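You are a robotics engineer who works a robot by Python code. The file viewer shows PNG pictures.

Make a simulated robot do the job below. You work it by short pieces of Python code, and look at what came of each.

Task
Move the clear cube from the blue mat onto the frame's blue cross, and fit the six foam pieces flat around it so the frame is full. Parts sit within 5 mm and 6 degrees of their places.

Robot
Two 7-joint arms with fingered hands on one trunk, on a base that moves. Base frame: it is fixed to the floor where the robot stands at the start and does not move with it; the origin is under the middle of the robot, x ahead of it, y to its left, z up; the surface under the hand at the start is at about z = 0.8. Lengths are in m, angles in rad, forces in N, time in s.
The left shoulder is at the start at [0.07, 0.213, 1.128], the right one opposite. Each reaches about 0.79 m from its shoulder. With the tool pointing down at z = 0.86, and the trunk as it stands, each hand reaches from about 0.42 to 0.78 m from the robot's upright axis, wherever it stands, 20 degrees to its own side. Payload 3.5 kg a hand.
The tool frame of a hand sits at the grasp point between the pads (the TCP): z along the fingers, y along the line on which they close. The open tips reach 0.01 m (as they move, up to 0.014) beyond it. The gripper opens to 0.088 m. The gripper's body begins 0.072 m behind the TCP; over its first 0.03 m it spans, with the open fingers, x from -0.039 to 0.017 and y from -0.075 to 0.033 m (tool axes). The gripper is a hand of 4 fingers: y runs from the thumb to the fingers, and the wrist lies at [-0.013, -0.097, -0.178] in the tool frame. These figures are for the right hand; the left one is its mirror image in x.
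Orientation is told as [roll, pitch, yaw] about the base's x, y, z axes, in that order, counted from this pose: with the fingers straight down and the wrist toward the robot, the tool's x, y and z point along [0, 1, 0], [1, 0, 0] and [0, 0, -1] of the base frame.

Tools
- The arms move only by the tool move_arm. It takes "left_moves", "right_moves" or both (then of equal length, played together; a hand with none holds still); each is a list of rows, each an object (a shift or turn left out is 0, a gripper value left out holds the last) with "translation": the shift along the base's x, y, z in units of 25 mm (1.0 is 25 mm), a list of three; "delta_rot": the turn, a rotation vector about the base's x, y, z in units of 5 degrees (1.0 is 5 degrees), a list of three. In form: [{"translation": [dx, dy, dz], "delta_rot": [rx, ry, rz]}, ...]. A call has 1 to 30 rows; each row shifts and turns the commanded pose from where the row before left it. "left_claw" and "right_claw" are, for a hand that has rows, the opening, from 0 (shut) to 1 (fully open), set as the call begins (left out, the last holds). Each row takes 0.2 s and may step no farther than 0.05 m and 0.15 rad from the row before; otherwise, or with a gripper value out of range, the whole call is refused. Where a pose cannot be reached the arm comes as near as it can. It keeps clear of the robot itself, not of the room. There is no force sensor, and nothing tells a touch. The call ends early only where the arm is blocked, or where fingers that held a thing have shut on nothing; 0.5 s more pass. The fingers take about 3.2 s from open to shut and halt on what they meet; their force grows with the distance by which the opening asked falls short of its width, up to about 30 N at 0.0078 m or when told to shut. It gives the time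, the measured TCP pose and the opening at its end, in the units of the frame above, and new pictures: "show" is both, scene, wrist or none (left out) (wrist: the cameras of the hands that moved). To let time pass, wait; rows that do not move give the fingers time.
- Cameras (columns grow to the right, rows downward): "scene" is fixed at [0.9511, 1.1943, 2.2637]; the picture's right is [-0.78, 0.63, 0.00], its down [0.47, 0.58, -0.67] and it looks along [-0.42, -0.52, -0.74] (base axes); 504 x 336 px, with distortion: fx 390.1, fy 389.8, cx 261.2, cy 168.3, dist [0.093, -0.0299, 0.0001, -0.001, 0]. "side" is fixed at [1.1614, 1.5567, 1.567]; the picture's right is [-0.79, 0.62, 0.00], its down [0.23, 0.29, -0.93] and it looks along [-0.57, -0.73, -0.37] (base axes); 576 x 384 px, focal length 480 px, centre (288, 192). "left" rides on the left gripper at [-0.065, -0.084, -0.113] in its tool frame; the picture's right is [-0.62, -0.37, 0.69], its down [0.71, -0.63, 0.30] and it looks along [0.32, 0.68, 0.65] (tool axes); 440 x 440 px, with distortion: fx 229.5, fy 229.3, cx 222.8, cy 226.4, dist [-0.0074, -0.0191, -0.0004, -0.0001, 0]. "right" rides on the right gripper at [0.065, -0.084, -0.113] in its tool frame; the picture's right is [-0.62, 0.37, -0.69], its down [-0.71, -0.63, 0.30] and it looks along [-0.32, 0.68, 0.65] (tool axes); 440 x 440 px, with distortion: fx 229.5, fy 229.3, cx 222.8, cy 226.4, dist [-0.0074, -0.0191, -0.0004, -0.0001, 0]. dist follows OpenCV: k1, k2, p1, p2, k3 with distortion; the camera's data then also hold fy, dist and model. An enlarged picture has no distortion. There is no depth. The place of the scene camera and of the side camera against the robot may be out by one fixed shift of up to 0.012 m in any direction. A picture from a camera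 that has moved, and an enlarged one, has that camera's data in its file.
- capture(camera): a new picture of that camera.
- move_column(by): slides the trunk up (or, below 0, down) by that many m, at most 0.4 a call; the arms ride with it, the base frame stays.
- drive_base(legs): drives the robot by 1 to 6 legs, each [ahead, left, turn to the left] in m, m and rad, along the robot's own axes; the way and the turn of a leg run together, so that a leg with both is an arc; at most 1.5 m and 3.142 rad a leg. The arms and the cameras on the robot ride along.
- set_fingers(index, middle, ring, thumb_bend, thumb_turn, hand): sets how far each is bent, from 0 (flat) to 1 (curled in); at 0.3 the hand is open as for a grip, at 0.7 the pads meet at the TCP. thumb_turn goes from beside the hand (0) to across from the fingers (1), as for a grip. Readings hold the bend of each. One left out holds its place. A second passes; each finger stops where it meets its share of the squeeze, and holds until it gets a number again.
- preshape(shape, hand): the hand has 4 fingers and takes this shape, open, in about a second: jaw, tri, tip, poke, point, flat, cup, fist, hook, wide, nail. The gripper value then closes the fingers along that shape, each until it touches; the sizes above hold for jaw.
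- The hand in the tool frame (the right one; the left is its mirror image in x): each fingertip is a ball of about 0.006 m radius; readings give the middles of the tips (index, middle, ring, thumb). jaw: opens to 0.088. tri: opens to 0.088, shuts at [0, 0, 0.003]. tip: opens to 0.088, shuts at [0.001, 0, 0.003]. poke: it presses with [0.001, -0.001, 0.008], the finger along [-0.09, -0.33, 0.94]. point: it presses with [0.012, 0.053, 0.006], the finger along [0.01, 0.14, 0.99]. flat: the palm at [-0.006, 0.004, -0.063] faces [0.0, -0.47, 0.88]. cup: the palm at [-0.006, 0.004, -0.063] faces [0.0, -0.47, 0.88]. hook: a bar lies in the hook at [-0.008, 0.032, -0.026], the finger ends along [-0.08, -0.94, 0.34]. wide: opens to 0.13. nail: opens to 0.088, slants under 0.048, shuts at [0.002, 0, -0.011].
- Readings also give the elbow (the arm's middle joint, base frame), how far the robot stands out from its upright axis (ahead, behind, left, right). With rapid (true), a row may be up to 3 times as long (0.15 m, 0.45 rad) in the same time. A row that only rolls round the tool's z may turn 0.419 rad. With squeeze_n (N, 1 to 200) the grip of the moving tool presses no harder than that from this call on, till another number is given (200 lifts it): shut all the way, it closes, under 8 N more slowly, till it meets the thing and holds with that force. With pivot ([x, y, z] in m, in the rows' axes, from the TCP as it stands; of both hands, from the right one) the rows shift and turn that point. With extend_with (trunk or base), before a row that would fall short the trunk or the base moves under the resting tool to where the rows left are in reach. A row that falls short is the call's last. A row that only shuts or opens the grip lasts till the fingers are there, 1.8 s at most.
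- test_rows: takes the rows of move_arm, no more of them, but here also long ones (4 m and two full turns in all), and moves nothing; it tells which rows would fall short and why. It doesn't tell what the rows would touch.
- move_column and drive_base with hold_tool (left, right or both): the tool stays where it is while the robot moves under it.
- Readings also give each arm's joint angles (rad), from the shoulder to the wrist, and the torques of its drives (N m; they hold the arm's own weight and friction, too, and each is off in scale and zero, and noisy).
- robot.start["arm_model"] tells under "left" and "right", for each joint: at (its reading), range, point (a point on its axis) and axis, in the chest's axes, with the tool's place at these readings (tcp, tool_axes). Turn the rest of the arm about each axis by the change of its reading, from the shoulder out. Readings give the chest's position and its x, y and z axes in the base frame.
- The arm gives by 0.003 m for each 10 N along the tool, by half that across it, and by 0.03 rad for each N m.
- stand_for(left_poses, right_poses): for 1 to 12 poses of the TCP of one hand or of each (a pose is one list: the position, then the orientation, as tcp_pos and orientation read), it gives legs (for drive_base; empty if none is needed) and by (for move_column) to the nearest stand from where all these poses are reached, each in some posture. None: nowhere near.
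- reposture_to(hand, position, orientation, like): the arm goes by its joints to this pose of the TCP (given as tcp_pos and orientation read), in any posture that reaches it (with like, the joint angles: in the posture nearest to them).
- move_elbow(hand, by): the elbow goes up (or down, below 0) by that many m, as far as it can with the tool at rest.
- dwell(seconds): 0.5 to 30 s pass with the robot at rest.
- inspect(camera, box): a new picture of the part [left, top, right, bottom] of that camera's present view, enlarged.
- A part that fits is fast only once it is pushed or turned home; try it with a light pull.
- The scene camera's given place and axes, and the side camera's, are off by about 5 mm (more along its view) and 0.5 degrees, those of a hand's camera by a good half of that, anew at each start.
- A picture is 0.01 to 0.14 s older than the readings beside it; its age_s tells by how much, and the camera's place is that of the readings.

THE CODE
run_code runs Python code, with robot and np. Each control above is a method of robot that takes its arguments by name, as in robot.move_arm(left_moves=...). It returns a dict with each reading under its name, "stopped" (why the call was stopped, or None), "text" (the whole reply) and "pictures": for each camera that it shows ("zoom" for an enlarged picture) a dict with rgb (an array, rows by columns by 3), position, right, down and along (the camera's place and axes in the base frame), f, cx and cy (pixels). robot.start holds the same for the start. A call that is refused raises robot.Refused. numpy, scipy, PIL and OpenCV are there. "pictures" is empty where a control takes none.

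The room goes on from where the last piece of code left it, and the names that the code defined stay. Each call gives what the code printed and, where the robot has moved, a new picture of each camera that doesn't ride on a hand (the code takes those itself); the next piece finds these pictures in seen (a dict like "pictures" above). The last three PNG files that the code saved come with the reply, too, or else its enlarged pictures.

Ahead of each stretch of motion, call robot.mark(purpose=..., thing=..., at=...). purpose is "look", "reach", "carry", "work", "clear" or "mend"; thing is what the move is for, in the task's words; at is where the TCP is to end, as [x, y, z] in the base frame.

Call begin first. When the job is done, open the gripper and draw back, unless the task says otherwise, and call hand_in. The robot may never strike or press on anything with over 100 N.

Request:
begin()

```text
The code runs in /workdir/runs/start0.
t: 0.0
left_tcp_pos: [0.5314, 0.1846, 1.0953]
left_orientation: [0.001, 0.003, 0.0]
left_gripper_width: 0.0875
left_shape: jaw
left_bend: [0.3, 0.3, 0.3, 0.3, 0.97]
left_fingertips: [[-0.005, 0.0491, 0.0017], [0.0098, 0.05, 0.0037], [0.023, 0.0499, -0.0004], [-0.0005, -0.0498, 0.0012]]
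left_joint angles: [2.794, 0.356, 0.49, 1.873, 0.628, -0.297, -0.213]
left_joint torques: [13.76, -2.09, 2.94, -5.48, -0.22, 0.4, 0.03]
left_elbow: [0.19, 0.3021, 1.3825]
right_tcp_pos: [0.5144, -0.266, 1.0677]
right_orientation: [-0.001, 0.002, 0.0]
right_gripper_width: 0.0878
right_shape: jaw
right_bend: [0.3, 0.3, 0.3, 0.3, 0.97]
right_fingertips: [[0.0052, 0.049, 0.0019], [-0.009, 0.0498, 0.0032], [-0.0234, 0.0496, -0.0003], [-0.0001, -0.0499, 0.0013]]
right_joint angles: [2.857, -0.075, -0.34, 1.983, -0.326, -0.25, -0.066]
right_joint torques: [9.67, -0.48, -1.0, -4.85, -0.09, 0.41, -0.06]
right_elbow: [0.1798, -0.2003, 1.4051]
trunk travel left (down, up): [-0.691, 0.149]
robot x, y, heading: [-0.0009, 0.0006, -0.004]
stands out: [0.595, 0.265, 0.373, 0.317]
chest position: [0.003, -0.0002, 1.1268]
chest axes: [[1.0, 0.0, -0.0027], [0.0, 1.0, -0.0001], [0.0027, 0.0001, 1.0]]
at 0 s; pictures: scene, side
```

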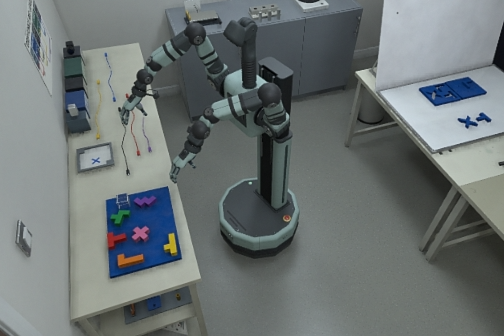

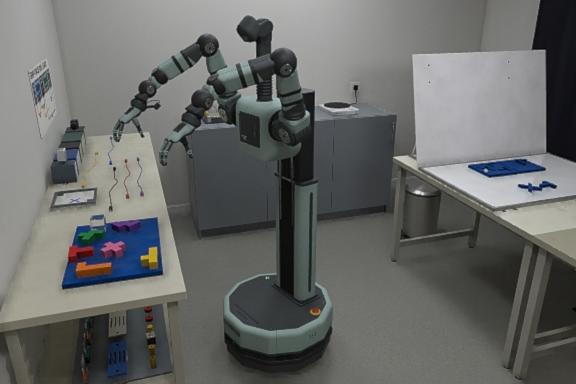

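```python
from PIL import Image
import cv2
print(robot.start.keys())
print(robot.start['pictures'].keys())
for k,v in robot.start['pictures']['scene'].items():
    if k!='rgb': print(k,v)
z1=robot.inspect(camera='scene',box=[95,180,195,285])
z2=robot.inspect(camera='scene',box=[65,130,125,185])
z3=robot.inspect(camera='side',box=[45,180,175,300])
for z in (z1,z2,z3):
    p=z['pictures']['zoom']
    print({k:(v if k!='rgb' else v.shape) for k,v in p.items()})
print(z1['text'])
```

```text
dict_keys(['stopped', 'text', 't', 'left_tcp_pos', 'left_orientation', 'left_gripper_width', 'left_shape', 'left_bend', 'left_fingertips', 'left_joint angles', 'left_joint torques', 'left_elbow', 'right_tcp_pos', 'right_orientation', 'right_gripper_width', 'right_shape', 'right_bend', 'right_fingertips', 'right_joint angles', 'right_joint torques', 'right_elbow', 'trunk travel left (down, up)', 'robot x, y, heading', 'stands out', 'chest position', 'chest axes', 'pictures', 'arm_model'])
dict_keys(['scene', 'right', 'left', 'side'])
position [0.9511 1.1943 2.2637]
right [-0.7752  0.6317  0.    ]
down [ 0.4693  0.5759 -0.6695]
along [-0.4229 -0.519  -0.7429]
f 390.1
cx 261.2
cy 168.3
fy 389.8
dist [ 0.093  -0.0299  0.0001 -0.001   0.    ]
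model radial
age_s 0.081
{'position': array([0.9511, 1.1943, 2.2637]), 'right': array([-0.7752,  0.6317,  0.    ]), 'down': array([ 0.4693,  0.5759, -0.6695]), 'along': array([-0.4229, -0.519 , -0.7429]), 'f': 1243.5, 'cx': 616.7, 'cy': -36.8, 'age_s': 0.081, 'rgb': (332, 504, 3)}
{'position': array([0.9511, 1.1943, 2.2637]), 'right': array([-0.7752,  0.6317,  0.    ]), 'down': array([ 0.4693,  0.5759, -0.6695]), 'along': array([-0.4229, -0.519 , -0.7429]), 'f': 2379.2, 'cx': 1247.4, 'cy': 230.8, 'age_s': 0.081, 'rgb': (332, 504, 3)}
{'position': array([1.1614, 1.5567, 1.567 ]), 'right': array([-0.7879,  0.6158,  0.    ]), 'down': array([ 0.2262,  0.2894, -0.9301]), 'along': array([-0.5728, -0.7328, -0.3674]), 'f': 1534.6, 'cx': 857.6, 'cy': 38.4, 'age_s': 0.067, 'rgb': (384, 576, 3)}
3.19 times; it has an f, cx and cy of its own
at 0 s; pictures: 002_zoom.png, 003_zoom.png, 004_zoom.png
```

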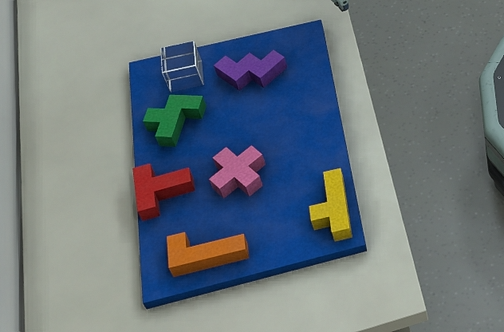

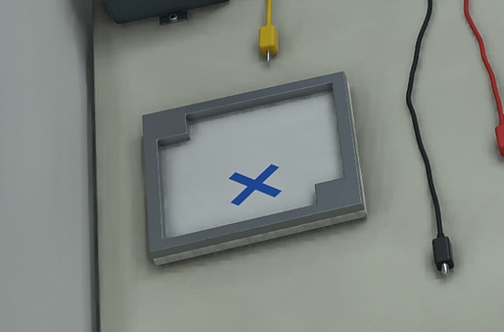

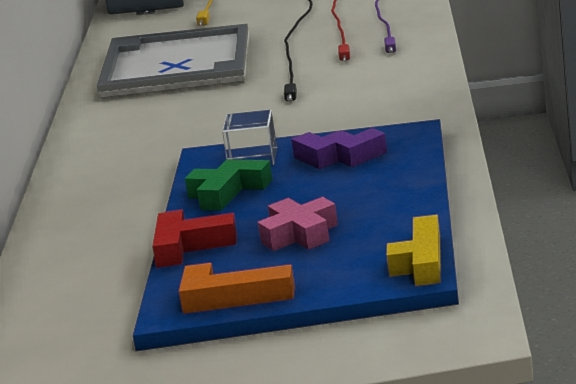

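```python
import os
print(os.getcwd(), os.listdir('.'))
def save(p,name,s=1):
    im=Image.fromarray(p['rgb'] if isinstance(p,dict) else p)
    if s!=1: im=im.resize((int(im.width*s),int(im.height*s)),Image.BICUBIC)
    im.save(name)
L0=robot.capture(camera='left')['pictures']['left']
R0=robot.capture(camera='right')['pictures']['right']
save(L0,'L0.png',2); save(R0,'R0.png',2)
print({k:v for k,v in L0.items() if k!='rgb'})
print(robot.start['arm_model'])
```

```text
/workdir/runs/start0 ['now.json', '.link', '.new', '.mark', '.shown', 'printed.txt', 'pics']
{'position': array([0.4454, 0.1197, 1.2086]), 'right': array([-0.369 , -0.6198, -0.6926]), 'down': array([-0.63  ,  0.7147, -0.3039]), 'along': array([ 0.6834,  0.3242, -0.6541]), 'f': 229.5, 'cx': 222.8, 'cy': 226.4, 'fy': 229.3, 'dist': array([-0.0074, -0.0191, -0.0004, -0.0001,  0.    ]), 'model': 'radial', 'age_s': 0.034}
{'left': {'at': [2.7934, 0.35587, 0.49061, 1.87291, 0.62902, -0.2974, -0.21206], 'range': [[-1.15192, 2.96706], [-0.40143, 2.56563], [-2.56563, 2.56563], [0.03491, 2.51327], [-1.46608, 1.46608], [-2.00713, 2.00713], [-3.00197, 3.00197]], 'point': [[0.0669, 0.1453, 0.0004], [0.0669, 0.2128, 0.0004], [0.095, 0.2436, 0.0784], [0.1862, 0.3028, 0.2565], [0.369, 0.1923, 0.1909], [0.4273, 0.1967, 0.1484], [0.4606, 0.1967, 0.1047]], 'axis': [[0.0, -1.0, -0.0001], [-0.9409, 0.0, 0.3386], [-0.3173, -0.3484, -0.882], [0.3393, 0.8268, -0.4487], [0.5665, 0.2012, 0.7991], [0.1676, -0.9776, 0.1273], [-0.6054, -0.0001, 0.7959]], 'slides': [False, False, False, False, False, False, False], 'tcp': [0.525, 0.1841, -0.029], 'tool_axes': [[-0.0001, 1.0, 0.0001], [1.0, 0.0001, 0.0045], [0.0045, 0.0001, -1.0]]}, 'right': {'at': [2.85641, -0.07557, -0.34051, 1.98304, -0.32603, -0.24941, -0.06632], 'range': [[-1.15192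, 2.96706], [-0.40143, 2.56563], [-2.56563, 2.56563], [0.03491, 2.51327], [-1.46608, 1.46608], [-2.00713, 2.00713], [-3.00197, 3.00197]], 'point': [[0.0669, -0.1455, 0.0003], [0.0669, -0.213, 0.0003], [0.0915, -0.2063, 0.0851], [0.1753, -0.2004, 0.276], [0.3538, -0.2765, 0.1652], [0.4104, -0.2777, 0.1202], [0.4437, -0.2777, 0.0764]], 'axis': [[0.0, -1.0, -0.0001], [0.9604, 0.0, -0.2787], [0.2779, 0.0753, 0.9576], [0.3009, 0.9399, -0.1613], [-0.6202, 0.0644, -0.7818], [-0.053, -0.9978, -0.0401], [0.6054, -0.0002, -0.7959]], 'slides': [False, False, False, False, False, False, False], 'tcp': [0.5081, -0.2652, -0.0572], 'tool_axes': [[0.0002, 1.0, -0.0001], [1.0, -0.0002, 0.0045], [0.0045, -0.0001, -1.0]]}}
at 0 s; pictures: L0.png, R0.png
```

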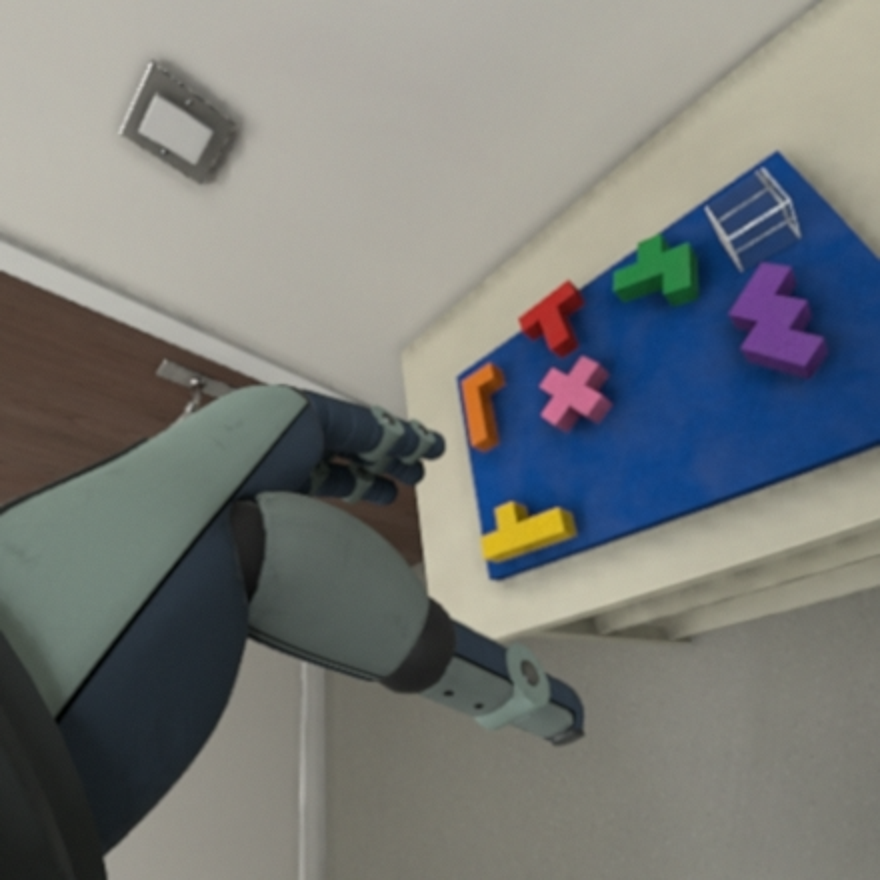

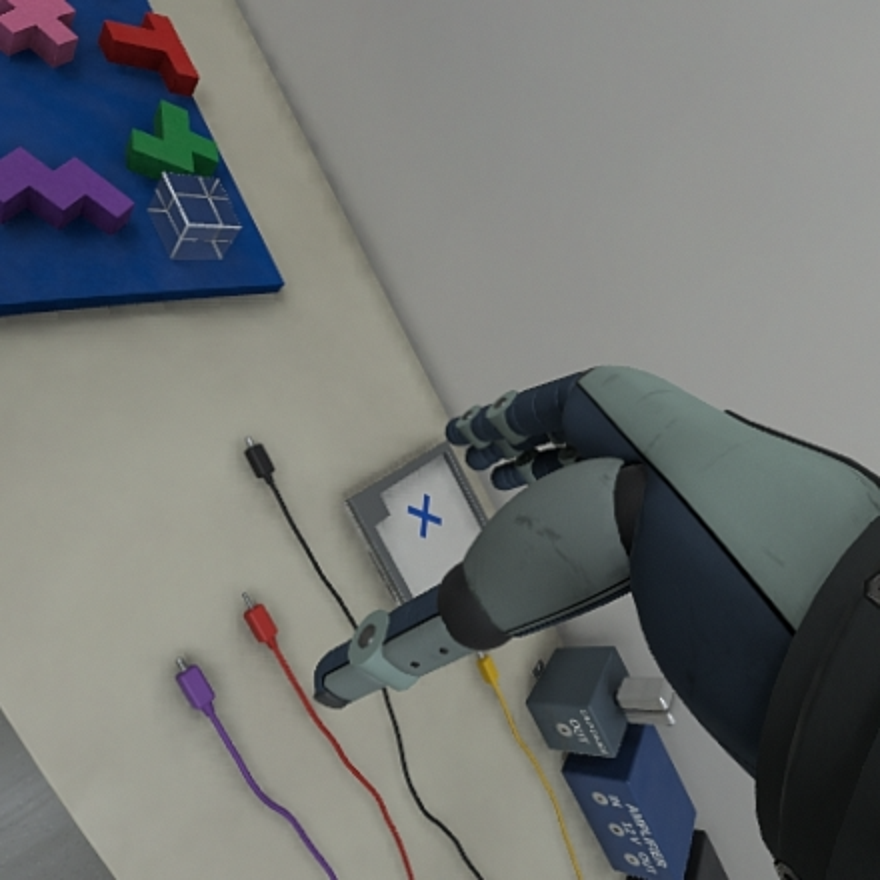

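```python
def camK(p):
    return np.array([[p['f'],0,p['cx']],[0,p.get('fy',p['f']),p['cy']],[0,0,1.]])
def camR(p):
    R=np.array([p['right'],p['down'],p['along']],float)
    u,s,vt=np.linalg.svd(R); return u@vt
def proj(p,X):
    X=np.atleast_2d(np.array(X,float))
    c=(X-np.array(p['position']))@camR(p).T
    x=c[:,0]/c[:,2]; y=c[:,1]/c[:,2]
    if p.get('dist') is not None:
        k1,k2,p1,p2,k3=p['dist']; r2=x*x+y*y
        d=1+k1*r2+k2*r2**2+k3*r2**3
        x,y=x*d+2*p1*x*y+p2*(r2+2*x*x), y*d+p1*(r2+2*y*y)+2*p2*x*y
    return np.c_[p['f']*x+p['cx'],p.get('fy',p['f'])*y+p['cy']]
def ray(p,uv):
    uv=np.atleast_2d(np.array(uv,float))
    if p.get('dist') is not None:
        n=cv2.undistortPoints(uv.reshape(-1,1,2),camK(p),np.array(p['dist'],float)).reshape(-1,2)
    else:
        n=np.c_[(uv[:,0]-p['cx'])/p['f'],(uv[:,1]-p['cy'])/p.get('fy',p['f'])]
    d=np.c_[n,np.ones(len(n))]@camR(p)
    return d/np.linalg.norm(d,axis=1)[:,None]
def onz(p,uv,z):
    d=ray(p,uv); o=np.array(p['position'])
    t=(z-o[2])/d[:,2]
    return o+d*t[:,None]
def tri(obs):
    A=np.zeros((3,3)); b=np.zeros(3); L=[]
    for p,uv in obs:
        d=ray(p,uv)[0]; o=np.array(p['position']); M=np.eye(3)-np.outer(d,d)
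        A+=M; b+=M@o; L.append((M,o))
    X=np.linalg.solve(A,b)
    return X,[float(np.linalg.norm(M@(X-o))) for M,o in L]
def zoom(cam,box):
    return robot.inspect(camera=cam,box=[int(round(b)) for b in box])['pictures']['zoom']
Z={}
Z['sc_fr']=zoom('scene',[54,130,138,186])
Z['si_fr']=zoom('side',[26,168,122,232])
Z['r_fr']=zoom('right',[165,215,255,305])
for k in ['sc_fr','si_fr','r_fr']:
    save(Z[k],k+'.png',2); print(k,Z[k]['rgb'].shape,Z[k]['f'])
```

```text
sc_fr (332, 504, 3) 2331.3
si_fr (384, 576, 3) 2877.4
r_fr (440, 440, 3) 1118.3
at 0 s; pictures: sc_fr.png, si_fr.png, r_fr.png
```

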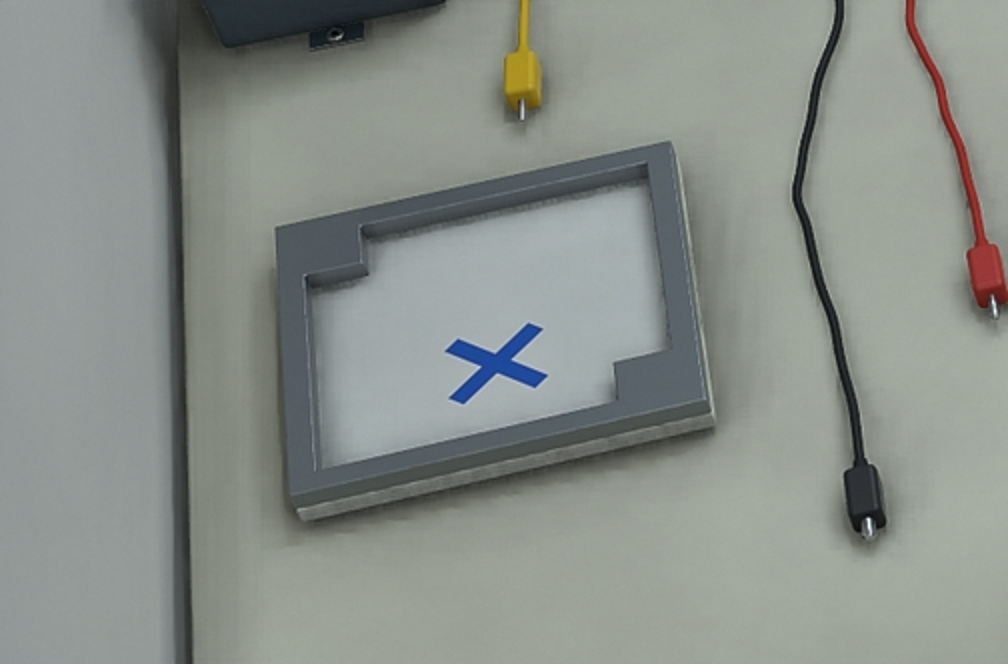

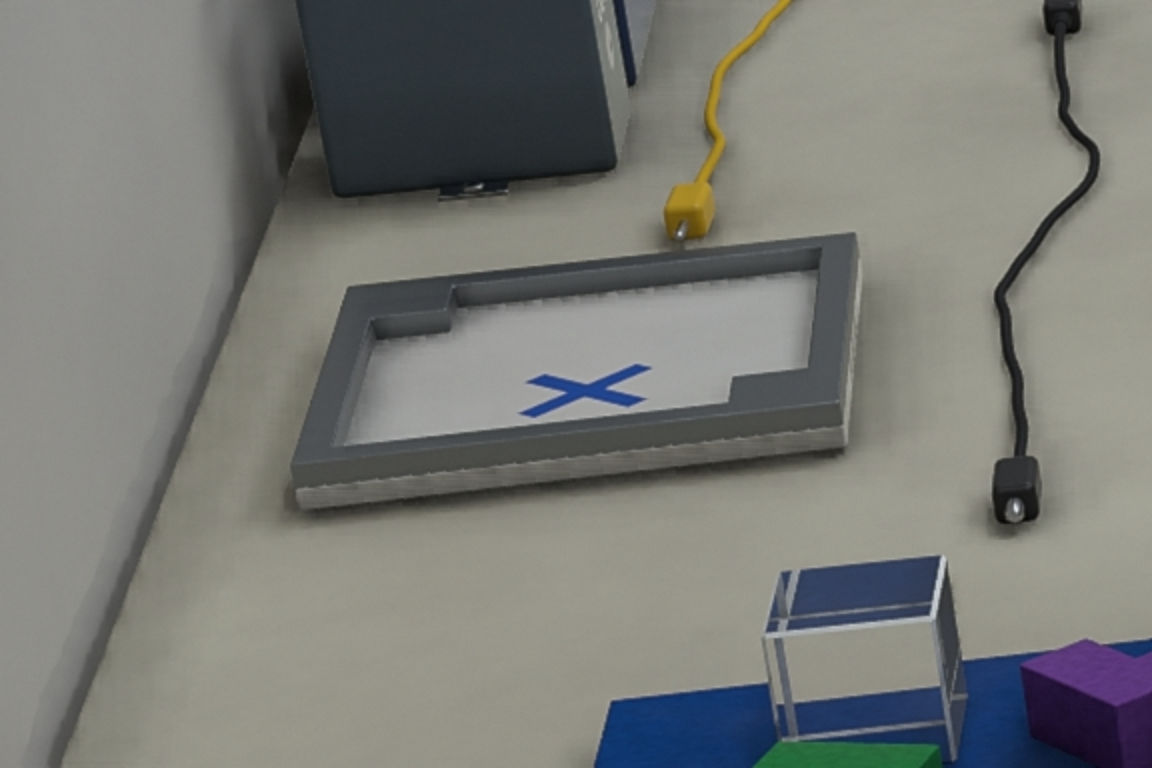

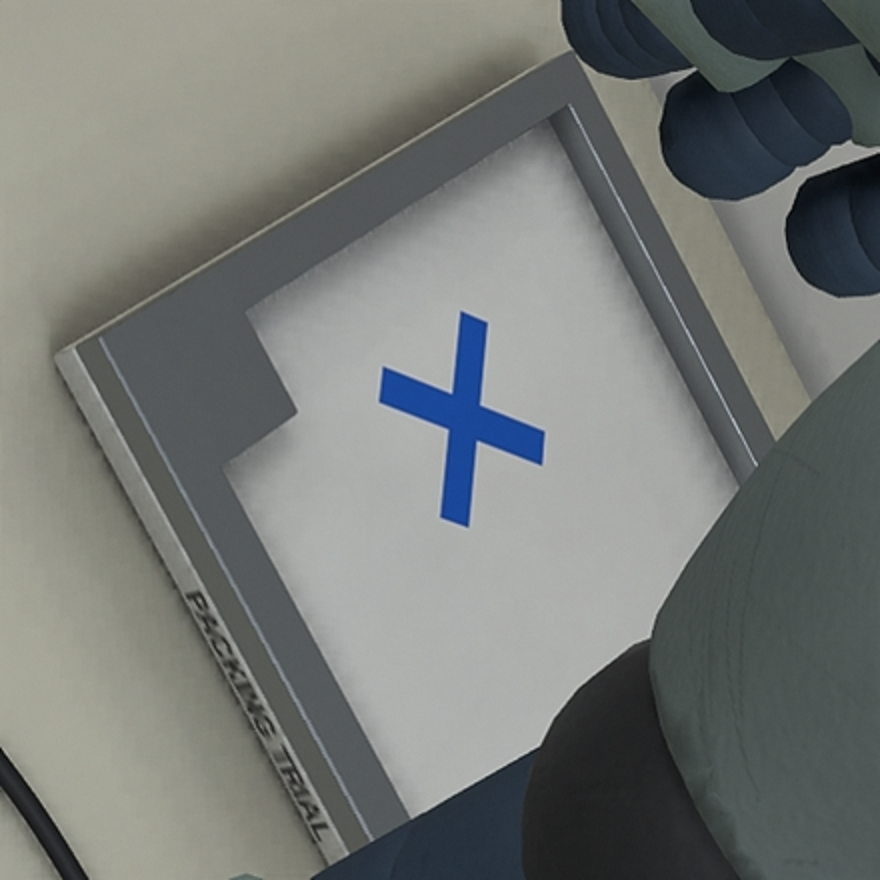

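```python
pts={ # scene, side, right (2x px)
'cross':((496.5,363),(586.5,390),(465,421)),
'A_out':((276,227),(348,287),None),
'B_out':((671,142),(856,233),None),
'C_out':((707,400),(840,402),(100,338)),
'D_out':((291,495),(292,464),(572,50)),
'notchC':((615,363),(733,377),(297,412)),
'notchC1':((617,402),(730,402),(246,313)),
'notchC2':((668,350),(808,367),(224,466)),
'D_in':((316,470),(335,446),(570,104)),
'B_in':((648,163),(821,248),None),
'notchA':((361,262),(448,309),None),
'notchA1':((360,226),(453,288),None),
'notchA2':((304,275),(371,319),None),
'Cbot':((716,428),(846,446),(55,356)),
}
for k,v in pts.items():
    obs=[(Z[n],np.array(uv)/2) for n,uv in zip(['sc_fr','si_fr','r_fr'],v) if uv is not None]
    X,e=tri(obs); print(k,X.round(4),np.round(e,4))
Z['sc_m1']=zoom('scene',[100,180,184,236])
Z['sc_m2']=zoom('scene',[100,222,184,278])
save(Z['sc_m1'],'a.png',2);save(Z['sc_m2'],'b.png',2)
```

```text
cross [ 0.7314 -0.4011  0.8073] [0.0084 0.0088 0.0045]
A_out [ 0.7812 -0.4948  0.8365] [0.0025 0.0025]
B_out [ 0.6271 -0.4344  0.8384] [0.0028 0.0028]
C_out [ 0.6725 -0.3154  0.8159] [0.0087 0.0089 0.0045]
D_out [ 0.8308 -0.3721  0.8165] [0.0073 0.0083 0.004 ]
notchC [ 0.6937 -0.36    0.8159] [0.0085 0.0089 0.0045]
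notchC1 [ 0.7021 -0.3381  0.8159] [0.0086 0.0088 0.0045]
notchC2 [ 0.6719 -0.3525  0.8162] [0.0087 0.0088 0.0047]
D_in [ 0.8167 -0.3788  0.8168] [0.0076 0.0081 0.0039]
B_in [ 0.6406 -0.4298  0.8373] [0.003 0.003]
notchA [ 0.7607 -0.4501  0.8373] [0.0018 0.0018]
notchA1 [ 0.7527 -0.4731  0.8359] [0.0024 0.0024]
notchA2 [ 0.7829 -0.4595  0.8362] [0.0022 0.0022]
Cbot [ 0.673  -0.3151  0.7996] [0.0091 0.0092 0.0048]
at 0 s; pictures: a.png, b.png
```

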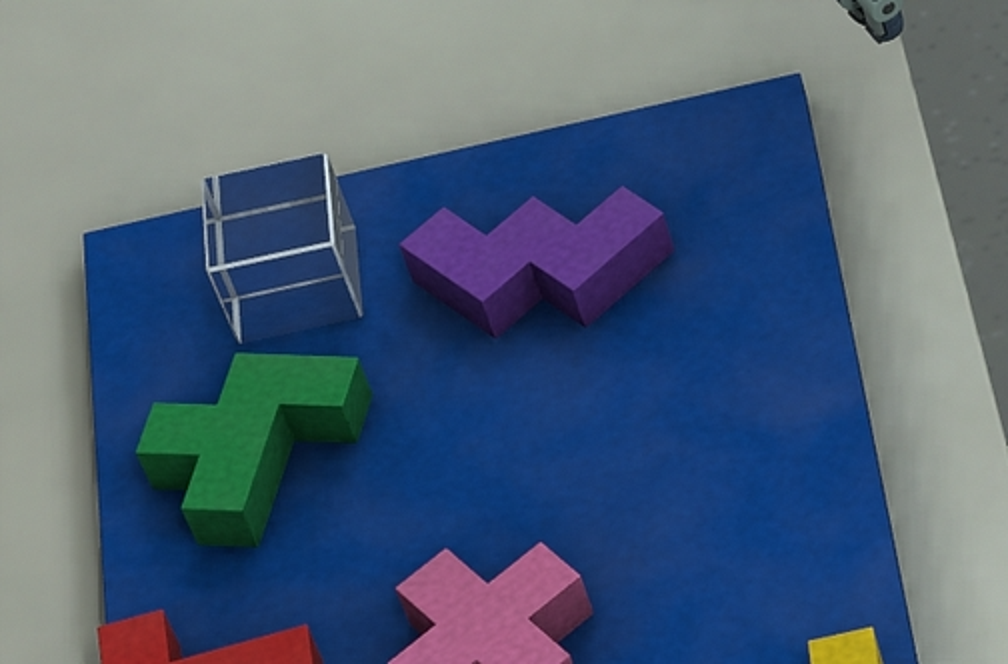

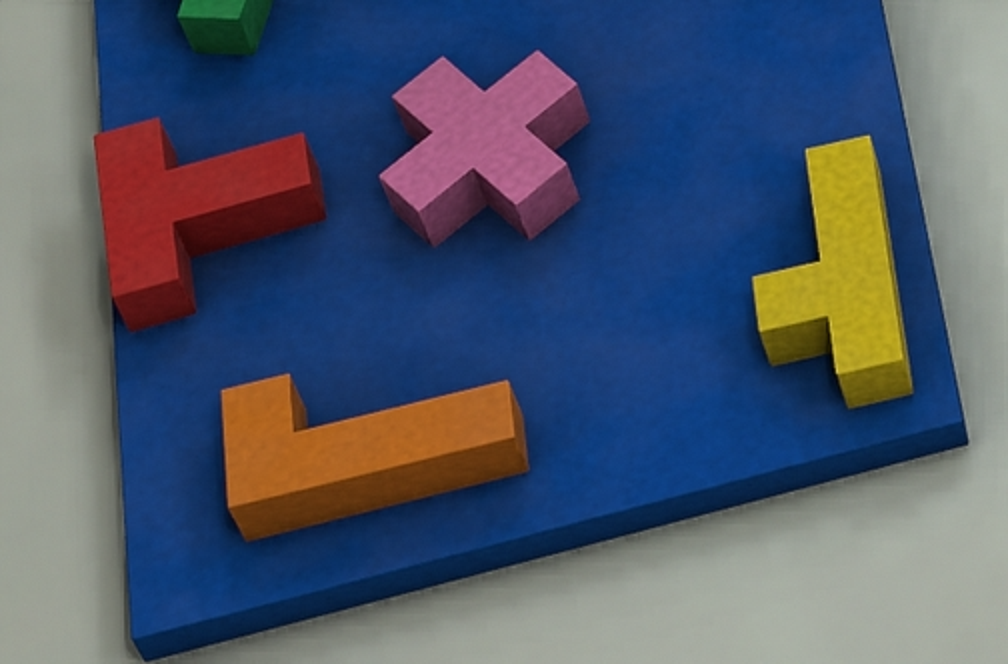

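```python
Z['si_m1']=zoom('side',[58,208,166,292])
Z['l_m1']=zoom('left',[295,70,425,200])
Z['r_m1']=zoom('right',[0,0,150,150])
Z['l_m2']=zoom('left',[215,130,325,240])
Z['l_m3']=zoom('left',[220,215,310,305])
save(Z['si_m1'],'a.png',2);save(Z['l_m1'],'b.png',2);save(Z['r_m1'],'c.png',2)
```

```text
at 0 s; pictures: a.png, b.png, c.png
```

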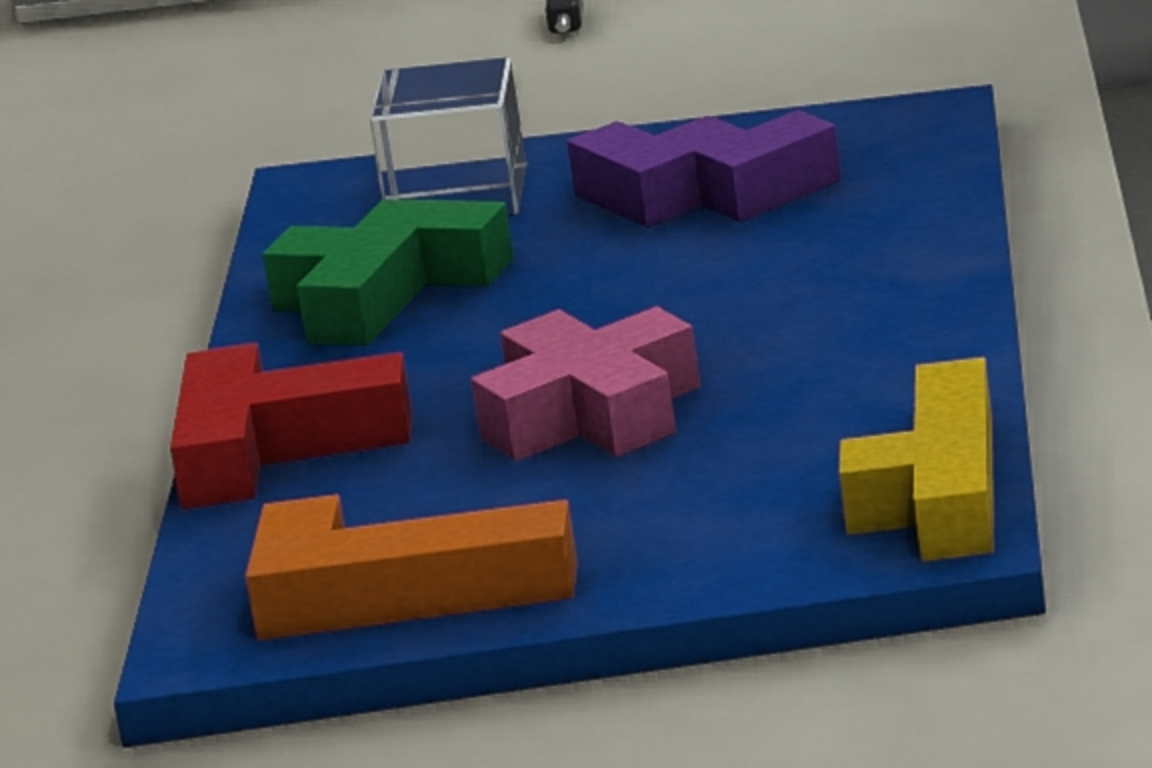

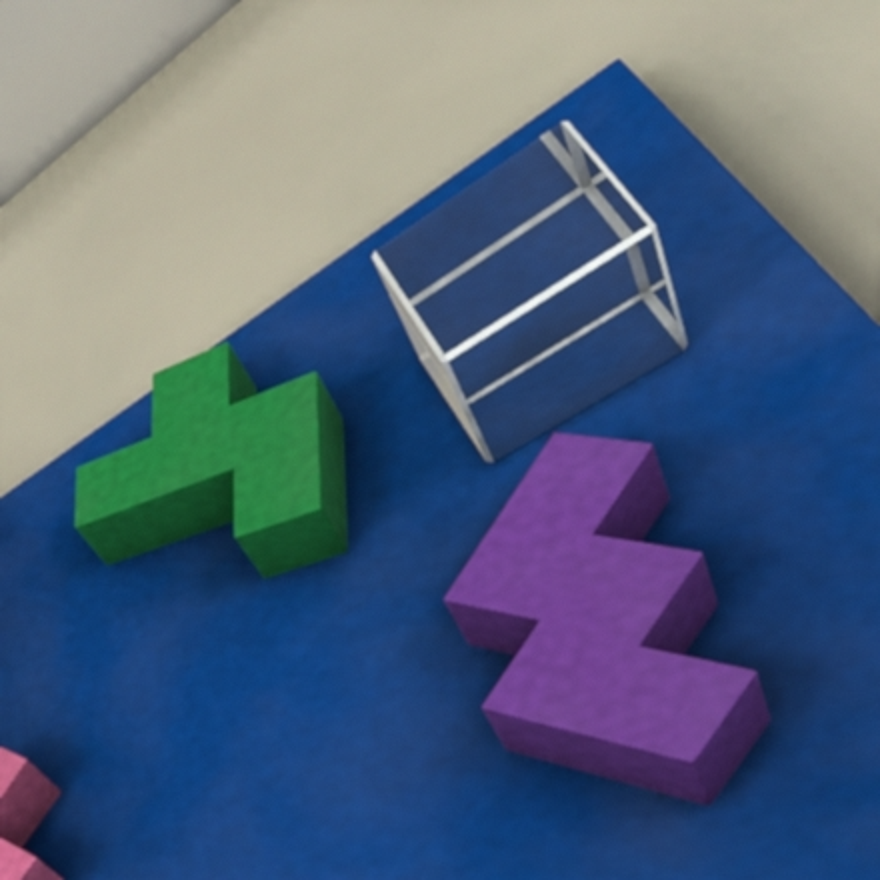

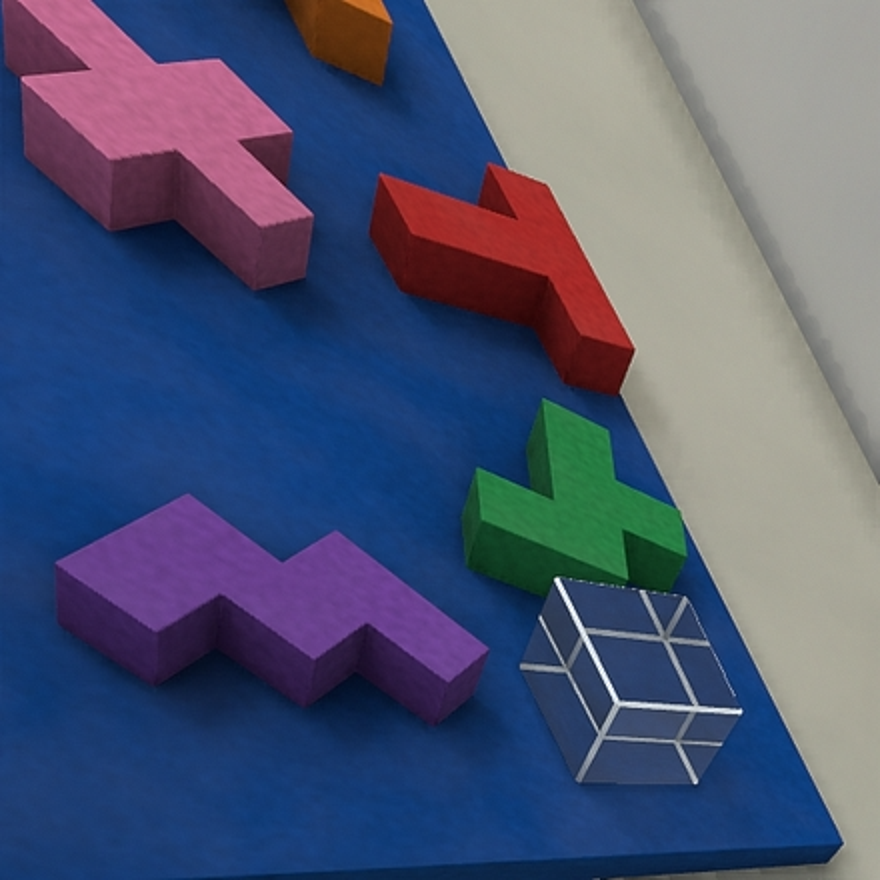

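```python
save(Z['l_m2'],'a.png',2);save(Z['l_m3'],'b.png',2)
def ortho(p,z,c,half,res,ang=0):
    # image up = direction ang, image left = ang+90deg
    n=int(2*half/res); g=(np.arange(n)+.5)*res-half
    U,V=np.meshgrid(g,g)
    e1=np.array([np.cos(ang),np.sin(ang)]); e2=np.array([-np.sin(ang),np.cos(ang)])
    XY=np.array(c[:2])+(-V.ravel())[:,None]*e1+(-U.ravel())[:,None]*e2
    uv=proj(p,np.c_[XY,np.full(len(XY),z)])-0.5
    return cv2.remap(p['rgb'],uv[:,0].reshape(n,n).astype('f4'),uv[:,1].reshape(n,n).astype('f4'),cv2.INTER_CUBIC)
S0=robot.start['pictures']['scene']
im=ortho(S0,0.8,[0.6,-0.1],1.0,0.002).copy()
for x in np.arange(-0.4,1.61,0.2):
    v=int((1.6-x)/0.002); cv2.line(im,(0,v),(999,v),(255,255,0),1); cv2.putText(im,'x%.1f'%x,(2,v-2),0,0.4,(255,0,0))
for y in np.arange(-1.0,0.91,0.2):
    u=int((0.9-y)/0.002); cv2.line(im,(u,0),(u,999),(255,255,0),1); cv2.putText(im,'y%.1f'%y,(u+2,12),0,0.4,(255,0,0))
save(im,'c.png')
```

```text
at 0 s; pictures: a.png, b.png, c.png
```

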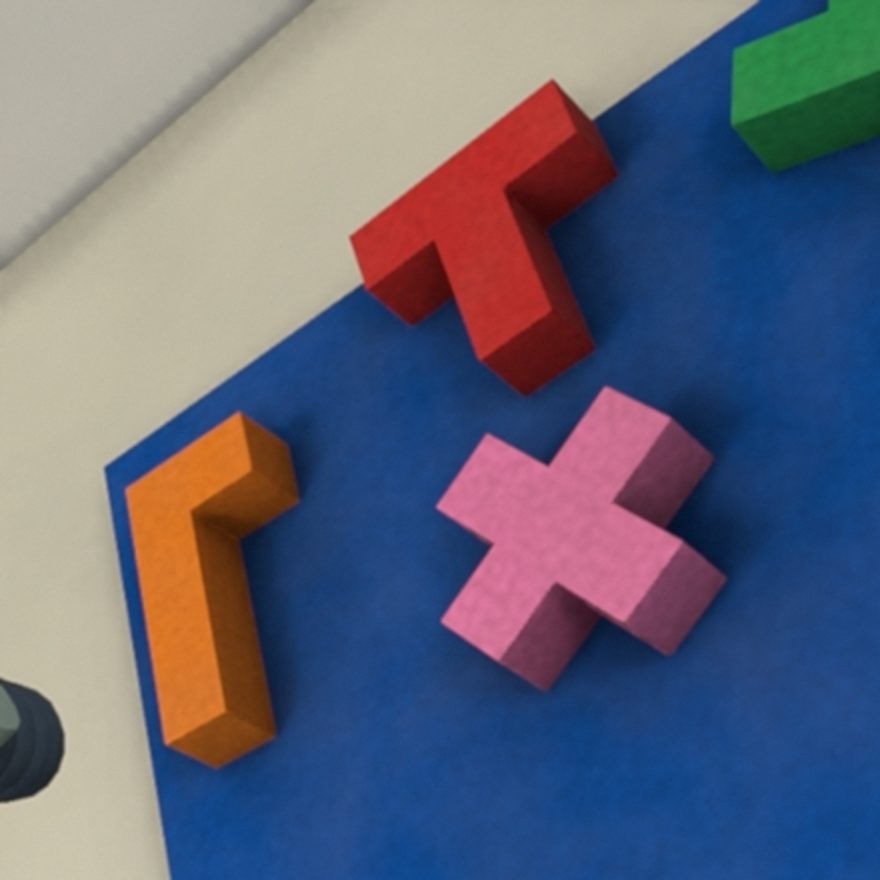

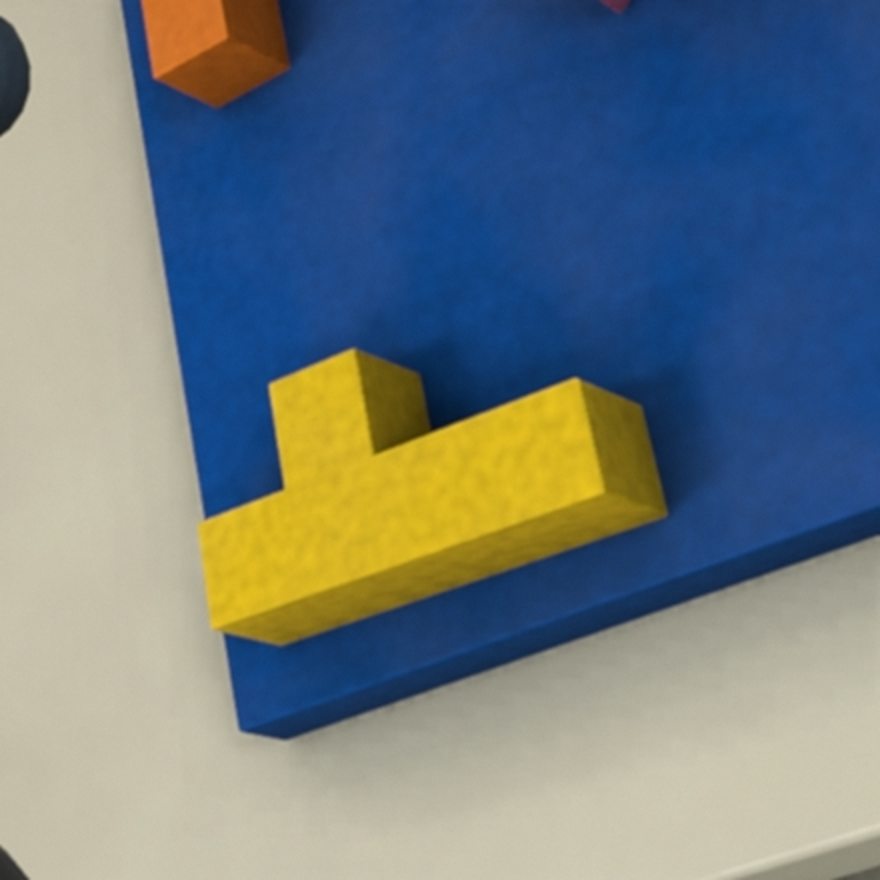

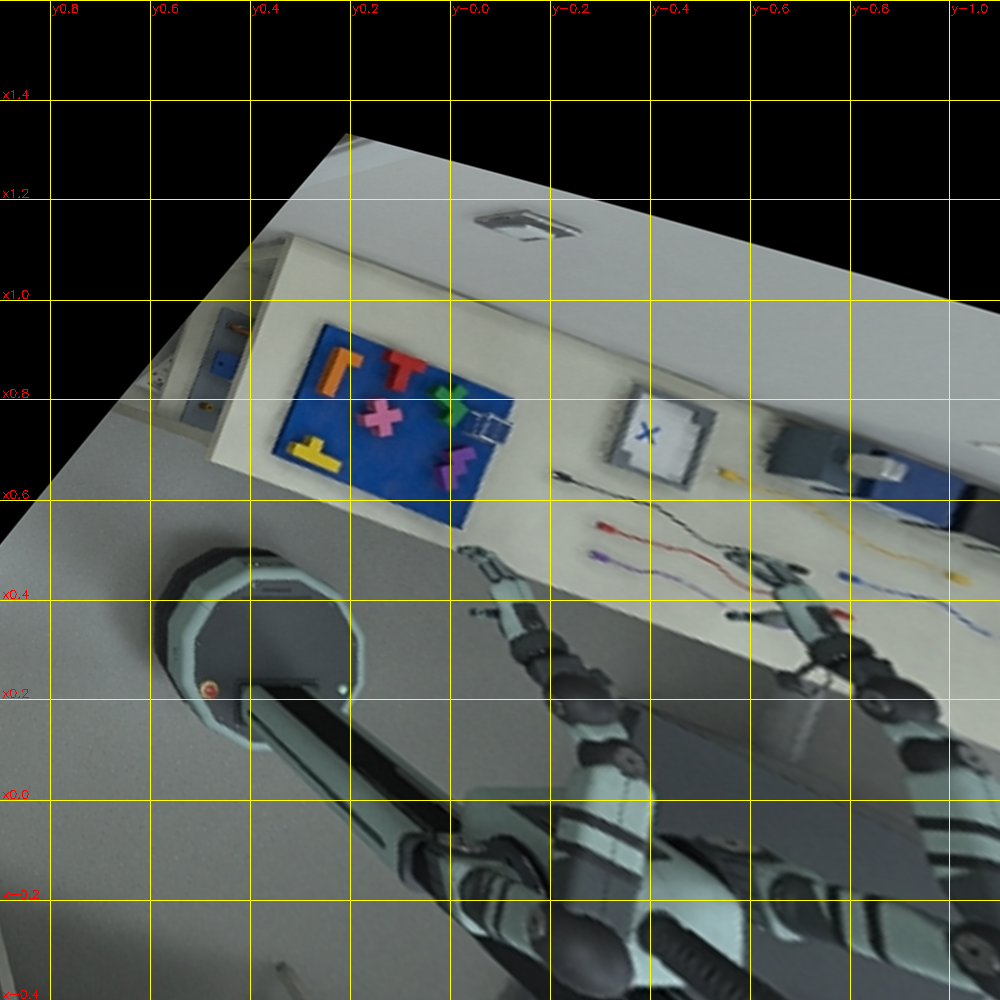

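```python
from scipy.optimize import least_squares
from scipy.spatial.transform import Rotation as Rot
N=None
picks={
'sc_m1':{'W':[(402,245),(444,208),(486,233),(533,196),(577,222),(623,185),(665,212),(574,290),(530,263),(483,302)],
 'F':[(236,353),(358,357),(342,405),(280,404),(244,512),(181,509),(198,456),(137,453),(153,403),(218,404)],
 'C':[(203,179),(326,153),(333,244),(209,269)],'M':[(84,234),(800,73),N,N]},
'sc_m2':{'T':[(95,134),(158,118),(165,168),(302,132),(310,182),(173,221),(180,278),(114,296)],
 'X':[(442,56),(485,89),(537,50),(577,84),(526,127),(567,160),(517,205),(472,169),(419,211),(380,176),(431,132),(392,97)],
 'L':[(221,390),(288,374),(294,431),(507,379),(515,437),(229,507)],
 'Y':[(806,149),(869,135),(903,361),(837,375),(828,316),(759,332),(752,277),(821,261)],
 'M':[N,N,(963,420),(133,640)],'Mb':[N,N,(968,444),(145,661)]},
'si_m1':{'W':[(569,140),(617,121),(655,134),(707,116),(747,128),(798,110),(836,124),(734,166),(694,151),(641,171)],
 'F':[(385,200),(505,203),(480,229),(416,228),(360,287),(298,285),(326,256),(264,254),(291,226),(356,227)],
 'T':[(186,352),(257,343),(254,372),(402,352),(401,383),(250,404),(247,438),(172,447)],
 'X':[(560,309),(595,328),(657,306),(693,325),(633,350),(669,371),(609,396),(570,375),(506,399),(472,378),(534,353),(501,332)],
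 'L':[(263,503),(337,494),(335,529),(568,500),(569,535),(247,575)],
 'Y':[(916,365),(985,357),(989,489),(916,497),(915,463),(840,472),(840,439),(915,431)],
 'C':[(385,70),(510,58),(502,104),(372,118)],
 'M':[(255,168),(992,85),(1041,572),(115,703)],'Mb':[N,N,(1045,611),(123,746)]},
'l_m1':{'W':[(555,433),(653,443),(595,533),(701,551),(640,647),(756,671),(693,762),(483,708),(538,619),(444,602)],
 'F':[(317,372),(321,508),(235,537),(234,468),(76,527),(77,466),(152,437),(154,373),(227,342),(230,404)],
 'C':[(567,121),(655,226),(445,359),(372,254)],'M':[(620,59),N,N,N]},
'l_m2':{'T':[(553,79),(577,136),(505,189),(553,309),(479,360),(436,240),(367,290),(350,237)],
 'X':[(670,417),(614,502),(681,539),(624,623),(557,582),(501,660),(441,622),(493,542),(436,508),(488,433),(549,465),(606,386)],
 'L':[(241,411),(254,472),(191,513),(223,710),(165,744),(126,488)],'M':[N,N,N,(105,467)]},
'l_m3':{'Y':[(577,377),(604,493),(213,628),(200,523),(284,490),(269,383),(355,348),(373,456)],'M':[N,N,(240,730),N],'Mb':[N,N,(285,739),N]},
'r_m1':{'W':[(488,649),(447,685),(363,623),(315,660),(219,595),(158,631),(56,565),(189,494),(282,563),(336,531)],
 'T':[(634,349),(583,335),(549,275),(410,236),(380,174),(518,219),(489,163),(547,184)],
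 'F':[(627,582),(481,522),(477,467),(553,499),(543,399),(608,431),(615,478),(683,511),(685,560),(623,530)],
 'X':[(260,226),(178,150),(111,159),(22,77),(92,69),N,N,(157,63),(219,59),(292,130),(238,140),(313,214)],
 'C':[(742,711),(619,704),(556,577),(685,596)],'M':[(843,843),N,N,N],'Mb':[(828,862),N,N,N]},
}
obsP={}
for im,d in picks.items():
    for o,l in d.items():
        for i,uv in enumerate(l):
            if uv is not None: obsP.setdefault((o,i),[]).append((im,np.array(uv)/2))
for k,v in pts.items():
    for n,uv in zip(['sc_fr','si_fr','r_fr'],v):
        if uv is not None: obsP.setdefault((k,0),[]).append((n,np.array(uv)/2))
def corr(p,d):
    # d: 3 shift, 3 rotvec, both in camera axes
    R=camR(p); q=dict(p)
    q['position']=np.array(p['position'])+d[:3]@R
    R2=Rot.from_rotvec(d[3:6]).as_matrix().T@R
    q['right'],q['down'],q['along']=R2
    return q
cams=['sc','si','l','r']
def f(x,ret=False):
    C={k:corr(Z[k],x[6*cams.index(k.split('_')[0]):][:6]) for k in Z}
    r=[];P={}
    for key,ol in obsP.items():
        A=np.zeros((3,3)); b=np.zeros(3); L=[]
        for im,uv in ol:
            d=ray(C[im],uv)[0]; o=C[im]['position']; M=np.eye(3)-np.outer(d,d)
            A+=M;b+=M@o;L.append((M,o))
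        X=np.linalg.solve(A,b);P[key]=X
        for M,o in L: r.extend(M@(X-o)/0.0004)
    if ret: return P,np.array(r)
    sig=np.r_[[.009]*3,[.009]*3,[.009]*3,[.009]*3,[.003]*3,[.005]*3,[.003]*3,[.005]*3]
    return np.r_[r,x/sig]
sol=least_squares(f,np.zeros(24),x_scale=0.005)
print(sol.x.reshape(4,6).round(4))
P,r=f(sol.x,True); print('rms mm',np.sqrt(np.mean(r**2))*.4)
for k,v in P.items(): print(k,v.round(4))
cov=np.linalg.inv(sol.jac.T@sol.jac); print(np.sqrt(np.diag(cov)).reshape(4,6).round(4))
```

```text
[[-0.0041  0.0007  0.0079  0.0103  0.0032 -0.0039]
 [ 0.0047 -0.0011  0.0035 -0.0023  0.0035  0.0026]
 [-0.002  -0.0026  0.0036 -0.0041 -0.0037 -0.0019]
 [-0.001   0.0022 -0.0035 -0.      0.0027  0.0019]]
rms mm 0.2053219502297866
('W', 0) [ 0.7    -0.0247  0.8432]
('W', 1) [ 0.6787 -0.0311  0.8426]
('W', 2) [ 0.6718 -0.0082  0.8437]
('W', 3) [ 0.6496 -0.0141  0.843 ]
('W', 4) [0.6423 0.0088 0.8437]
('W', 5) [0.62   0.0031 0.8433]
('W', 6) [0.6137 0.0247 0.8431]
('W', 7) [0.6589 0.0368 0.8432]
('W', 8) [0.6657 0.0141 0.8429]
('W', 9) [0.6883 0.0201 0.8432]
('F', 0) [ 0.7719 -0.0163  0.8429]
('F', 1) [0.7373 0.0142 0.8429]
('F', 2) [0.7522 0.0314 0.8436]
('F', 3) [0.7702 0.0161 0.8437]
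('F', 4) [0.8018 0.0518 0.8434]
('F', 5) [0.8189 0.0368 0.8438]
('F', 6) [0.8036 0.0191 0.8437]
('F', 7) [0.8211 0.0029 0.8436]
('F', 8) [ 0.8061 -0.0141  0.8431]
('F', 9) [0.7879 0.0013 0.8436]
('C', 0) [ 0.748  -0.0814  0.8661]
('C', 1) [ 0.706  -0.0641  0.8657]
('C', 2) [ 0.7236 -0.0217  0.8661]
('C', 3) [ 0.7657 -0.0389  0.8665]
('M', 0) [ 0.7898 -0.1278  0.819 ]
('M', 1) [ 0.5298 -0.0254  0.8176]
('T', 0) [0.8643 0.0662 0.8442]
('T', 1) [0.8435 0.0737 0.8437]
('T', 2) [0.8506 0.0959 0.8445]
('T', 3) [0.8056 0.1117 0.8436]
('T', 4) [0.8133 0.1333 0.8439]
('T', 5) [0.8582 0.1178 0.8443]
('T', 6) [0.8664 0.1403 0.8439]
('T', 7) [0.8876 0.1328 0.8443]
('X', 0) [0.7517 0.1135 0.8439]
('X', 1) [0.7467 0.1365 0.8441]
('X', 2) [0.7239 0.1326 0.8439]
('X', 3) [0.7194 0.1551 0.844 ]
('X', 4) [0.7425 0.1598 0.8438]
('X', 5) [0.7379 0.1823 0.844 ]
('X', 6) [0.7607 0.1875 0.8439]
('X', 7) [0.7659 0.1642 0.8439]
('X', 8) [0.7888 0.1683 0.8441]
('X', 9) [0.7929 0.1459 0.8441]
('X', 10) [0.77   0.141  0.8441]
('X', 11) [0.7739 0.1179 0.8438]
('L', 0) [0.8748 0.1908 0.8445]
('L', 1) [0.8539 0.1995 0.8441]
('L', 2) [0.862  0.222  0.8448]
('L', 3) [0.7965 0.2496 0.8449]
('L', 4) [0.8046 0.2708 0.8444]
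('L', 5) [0.8925 0.2342 0.8449]
('Y', 0) [0.6694 0.2312 0.8437]
('Y', 1) [0.6483 0.2403 0.8436]
('Y', 2) [0.6862 0.3274 0.8436]
('Y', 3) [0.707  0.3179 0.8439]
('Y', 4) [0.6978 0.2963 0.8441]
('Y', 5) [0.7196 0.2866 0.844 ]
('Y', 6) [0.7106 0.2656 0.8439]
('Y', 7) [0.6886 0.2753 0.8438]
('M', 2) [0.6786 0.3466 0.8195]
('M', 3) [0.9383 0.2434 0.8206]
('Mb', 2) [0.6787 0.3466 0.8042]
('Mb', 3) [0.9383 0.2431 0.8049]
('Mb', 0) [ 0.3485 -0.2138  1.2611]
('cross', 0) [ 0.7207 -0.4014  0.8119]
('A_out', 0) [ 0.7631 -0.5319  0.8195]
('B_out', 0) [ 0.6056 -0.4742  0.8195]
('C_out', 0) [ 0.6621 -0.3163  0.8204]
('D_out', 0) [ 0.8195 -0.3726  0.8209]
('notchC', 0) [ 0.6832 -0.3606  0.8204]
('notchC1', 0) [ 0.6915 -0.3388  0.8204]
('notchC2', 0) [ 0.6615 -0.3531  0.8207]
('D_in', 0) [ 0.8054 -0.3792  0.8213]
('B_in', 0) [ 0.6194 -0.4692  0.8186]
('notchA', 0) [ 0.7422 -0.4868  0.8201]
('notchA1', 0) [ 0.734  -0.5106  0.8185]
('notchA2', 0) [ 0.7649 -0.4959  0.8192]
('Cbot', 0) [ 0.6626 -0.3161  0.8041]
[[0.0049 0.0045 0.0061 0.0026 0.0028 0.0032]
 [0.0046 0.0046 0.0062 0.0026 0.0025 0.0032]
 [0.0021 0.0021 0.0021 0.0031 0.0029 0.0027]
 [0.0022 0.0024 0.0022 0.0026 0.0032 0.0025]]
at 0 s; pictures: none, as the robot has not moved
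```

```python
obsP.pop(('Mb',0))
CELL=0.024
def R2(a): return np.array([[np.cos(a),-np.sin(a)],[np.sin(a),np.cos(a)]])
from matplotlib.path import Path
```

```text
Traceback (most recent call last):
  File "code8", line 5, in <module>
    from matplotlib.path import Path
ModuleNotFoundError: No module named 'matplotlib'
at 0 s; pictures: none, as the robot has not moved
```

```python
CELL=0.024
def R2(a): return np.array([[np.cos(a),-np.sin(a)],[np.sin(a),np.cos(a)]])
SH={};POSE={};CELLS={}
for o in 'WFTXLYC':
    V=np.array([P[k][:2] for k in P if k[0]==o])
    E=np.roll(V,-1,0)-V
    a=np.angle(np.sum(np.linalg.norm(E,axis=1)**2*np.exp(4j*np.arctan2(E[:,1],E[:,0]))))/4
    Lc=(V-V[0])@R2(a); G=np.round(Lc/CELL); G-=G.min(0)
    ar=0.5*np.sum(G[:,0]*np.roll(G[:,1],-1)-G[:,1]*np.roll(G[:,0],-1))
    org=(V-(G*CELL)@R2(a).T).mean(0)
    SH[o]=G; POSE[o]=np.r_[org,a]
    CELLS[o]=[(i,j) for i in range(5) for j in range(5) if cv2.pointPolygonTest(G.astype('f4'),(i+.5,j+.5),False)>0]
    print(o,ar,org.round(4),np.degrees(a).round(2),CELLS[o])
free={(i,j) for i in range(6) for j in range(6)}-{(0,5),(5,0)}-{(2,3),(3,3),(2,4),(3,4)}
def placements(o,flip):
    out={}
    for fl in ([0,1] if flip else [0]):
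        for k in range(4):
            c=np.array(CELLS[o])+.5
            if fl: c=c*[1,-1]
            c=c@R2(k*np.pi/2).T
            for di in range(-1,8):
                for dj in range(-1,8):
                    s=frozenset((int(np.floor(x+di)),int(np.floor(y+dj))) for x,y in c)
                    if s<=free: out.setdefault(s,[]).append((fl,k,di,dj))
    return out
PL={o:placements(o,True) for o in 'WFTXLY'}
sols=[]
def rec(rem,left,cur):
    if not left: sols.append(dict(cur)); return
    c=min(rem)
    for o in left:
        for s in PL[o]:
            if c in s and s<=rem: rec(rem-s,left.replace(o,''),cur+[(o,s)])
rec(frozenset(free),'WFTXLY',[])
for s in sols:
    for i in range(5,-1,-1):
        print(' '.join(next((o for o in s if (i,j) in s[o]),'#' if (i,j) in [(0,5),(5,0)] else 'c') for j in range(5,-1,-1)))
    print({o:PL[o][s[o]] for o in s});print()
```

```text
W -5.0 [ 0.6321 -0.0443] 15.41 [(0, 2), (1, 1), (1, 2), (2, 0), (2, 1)]
F -5.0 [0.7361 0.0145] -41.39 [(0, 0), (1, 0), (1, 1), (1, 2), (2, 1)]
T -5.0 [0.7972 0.0888] -19.27 [(0, 1), (1, 1), (2, 0), (2, 1), (2, 2)]
X -5.0 [0.7279 0.108 ] 11.28 [(0, 1), (1, 0), (1, 1), (1, 2), (2, 1)]
L -5.0 [0.7865 0.227 ] -22.48 [(0, 1), (1, 1), (2, 1), (3, 0), (3, 1)]
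Y -5.0 [0.6474 0.2402] -23.57 [(0, 0), (0, 1), (0, 2), (0, 3), (1, 2)]
C -4.0 [ 0.7045 -0.0646] -22.43 [(0, 0), (0, 1), (1, 0), (1, 1)]
T Y Y Y Y #
T T T Y F F
T c c F F L
W c c X F L
W W X X X L
# W W X L L
{'L': [(0, 2, 4, 2)], 'X': [(0, 0, 0, 1), (0, 1, 3, 1), (0, 2, 3, 4), (0, 3, 0, 4), (1, 0, 0, 4), (1, 1, 0, 1), (1, 2, 3, 1), (1, 3, 3, 4)], 'W': [(0, 1, 3, 3), (1, 2, 3, 3)], 'F': [(0, 1, 5, 0)], 'T': [(0, 1, 6, 3), (1, 1, 3, 3)], 'Y': [(0, 2, 6, 5)]}
at 0 s; pictures: none, as the robot has not moved
```

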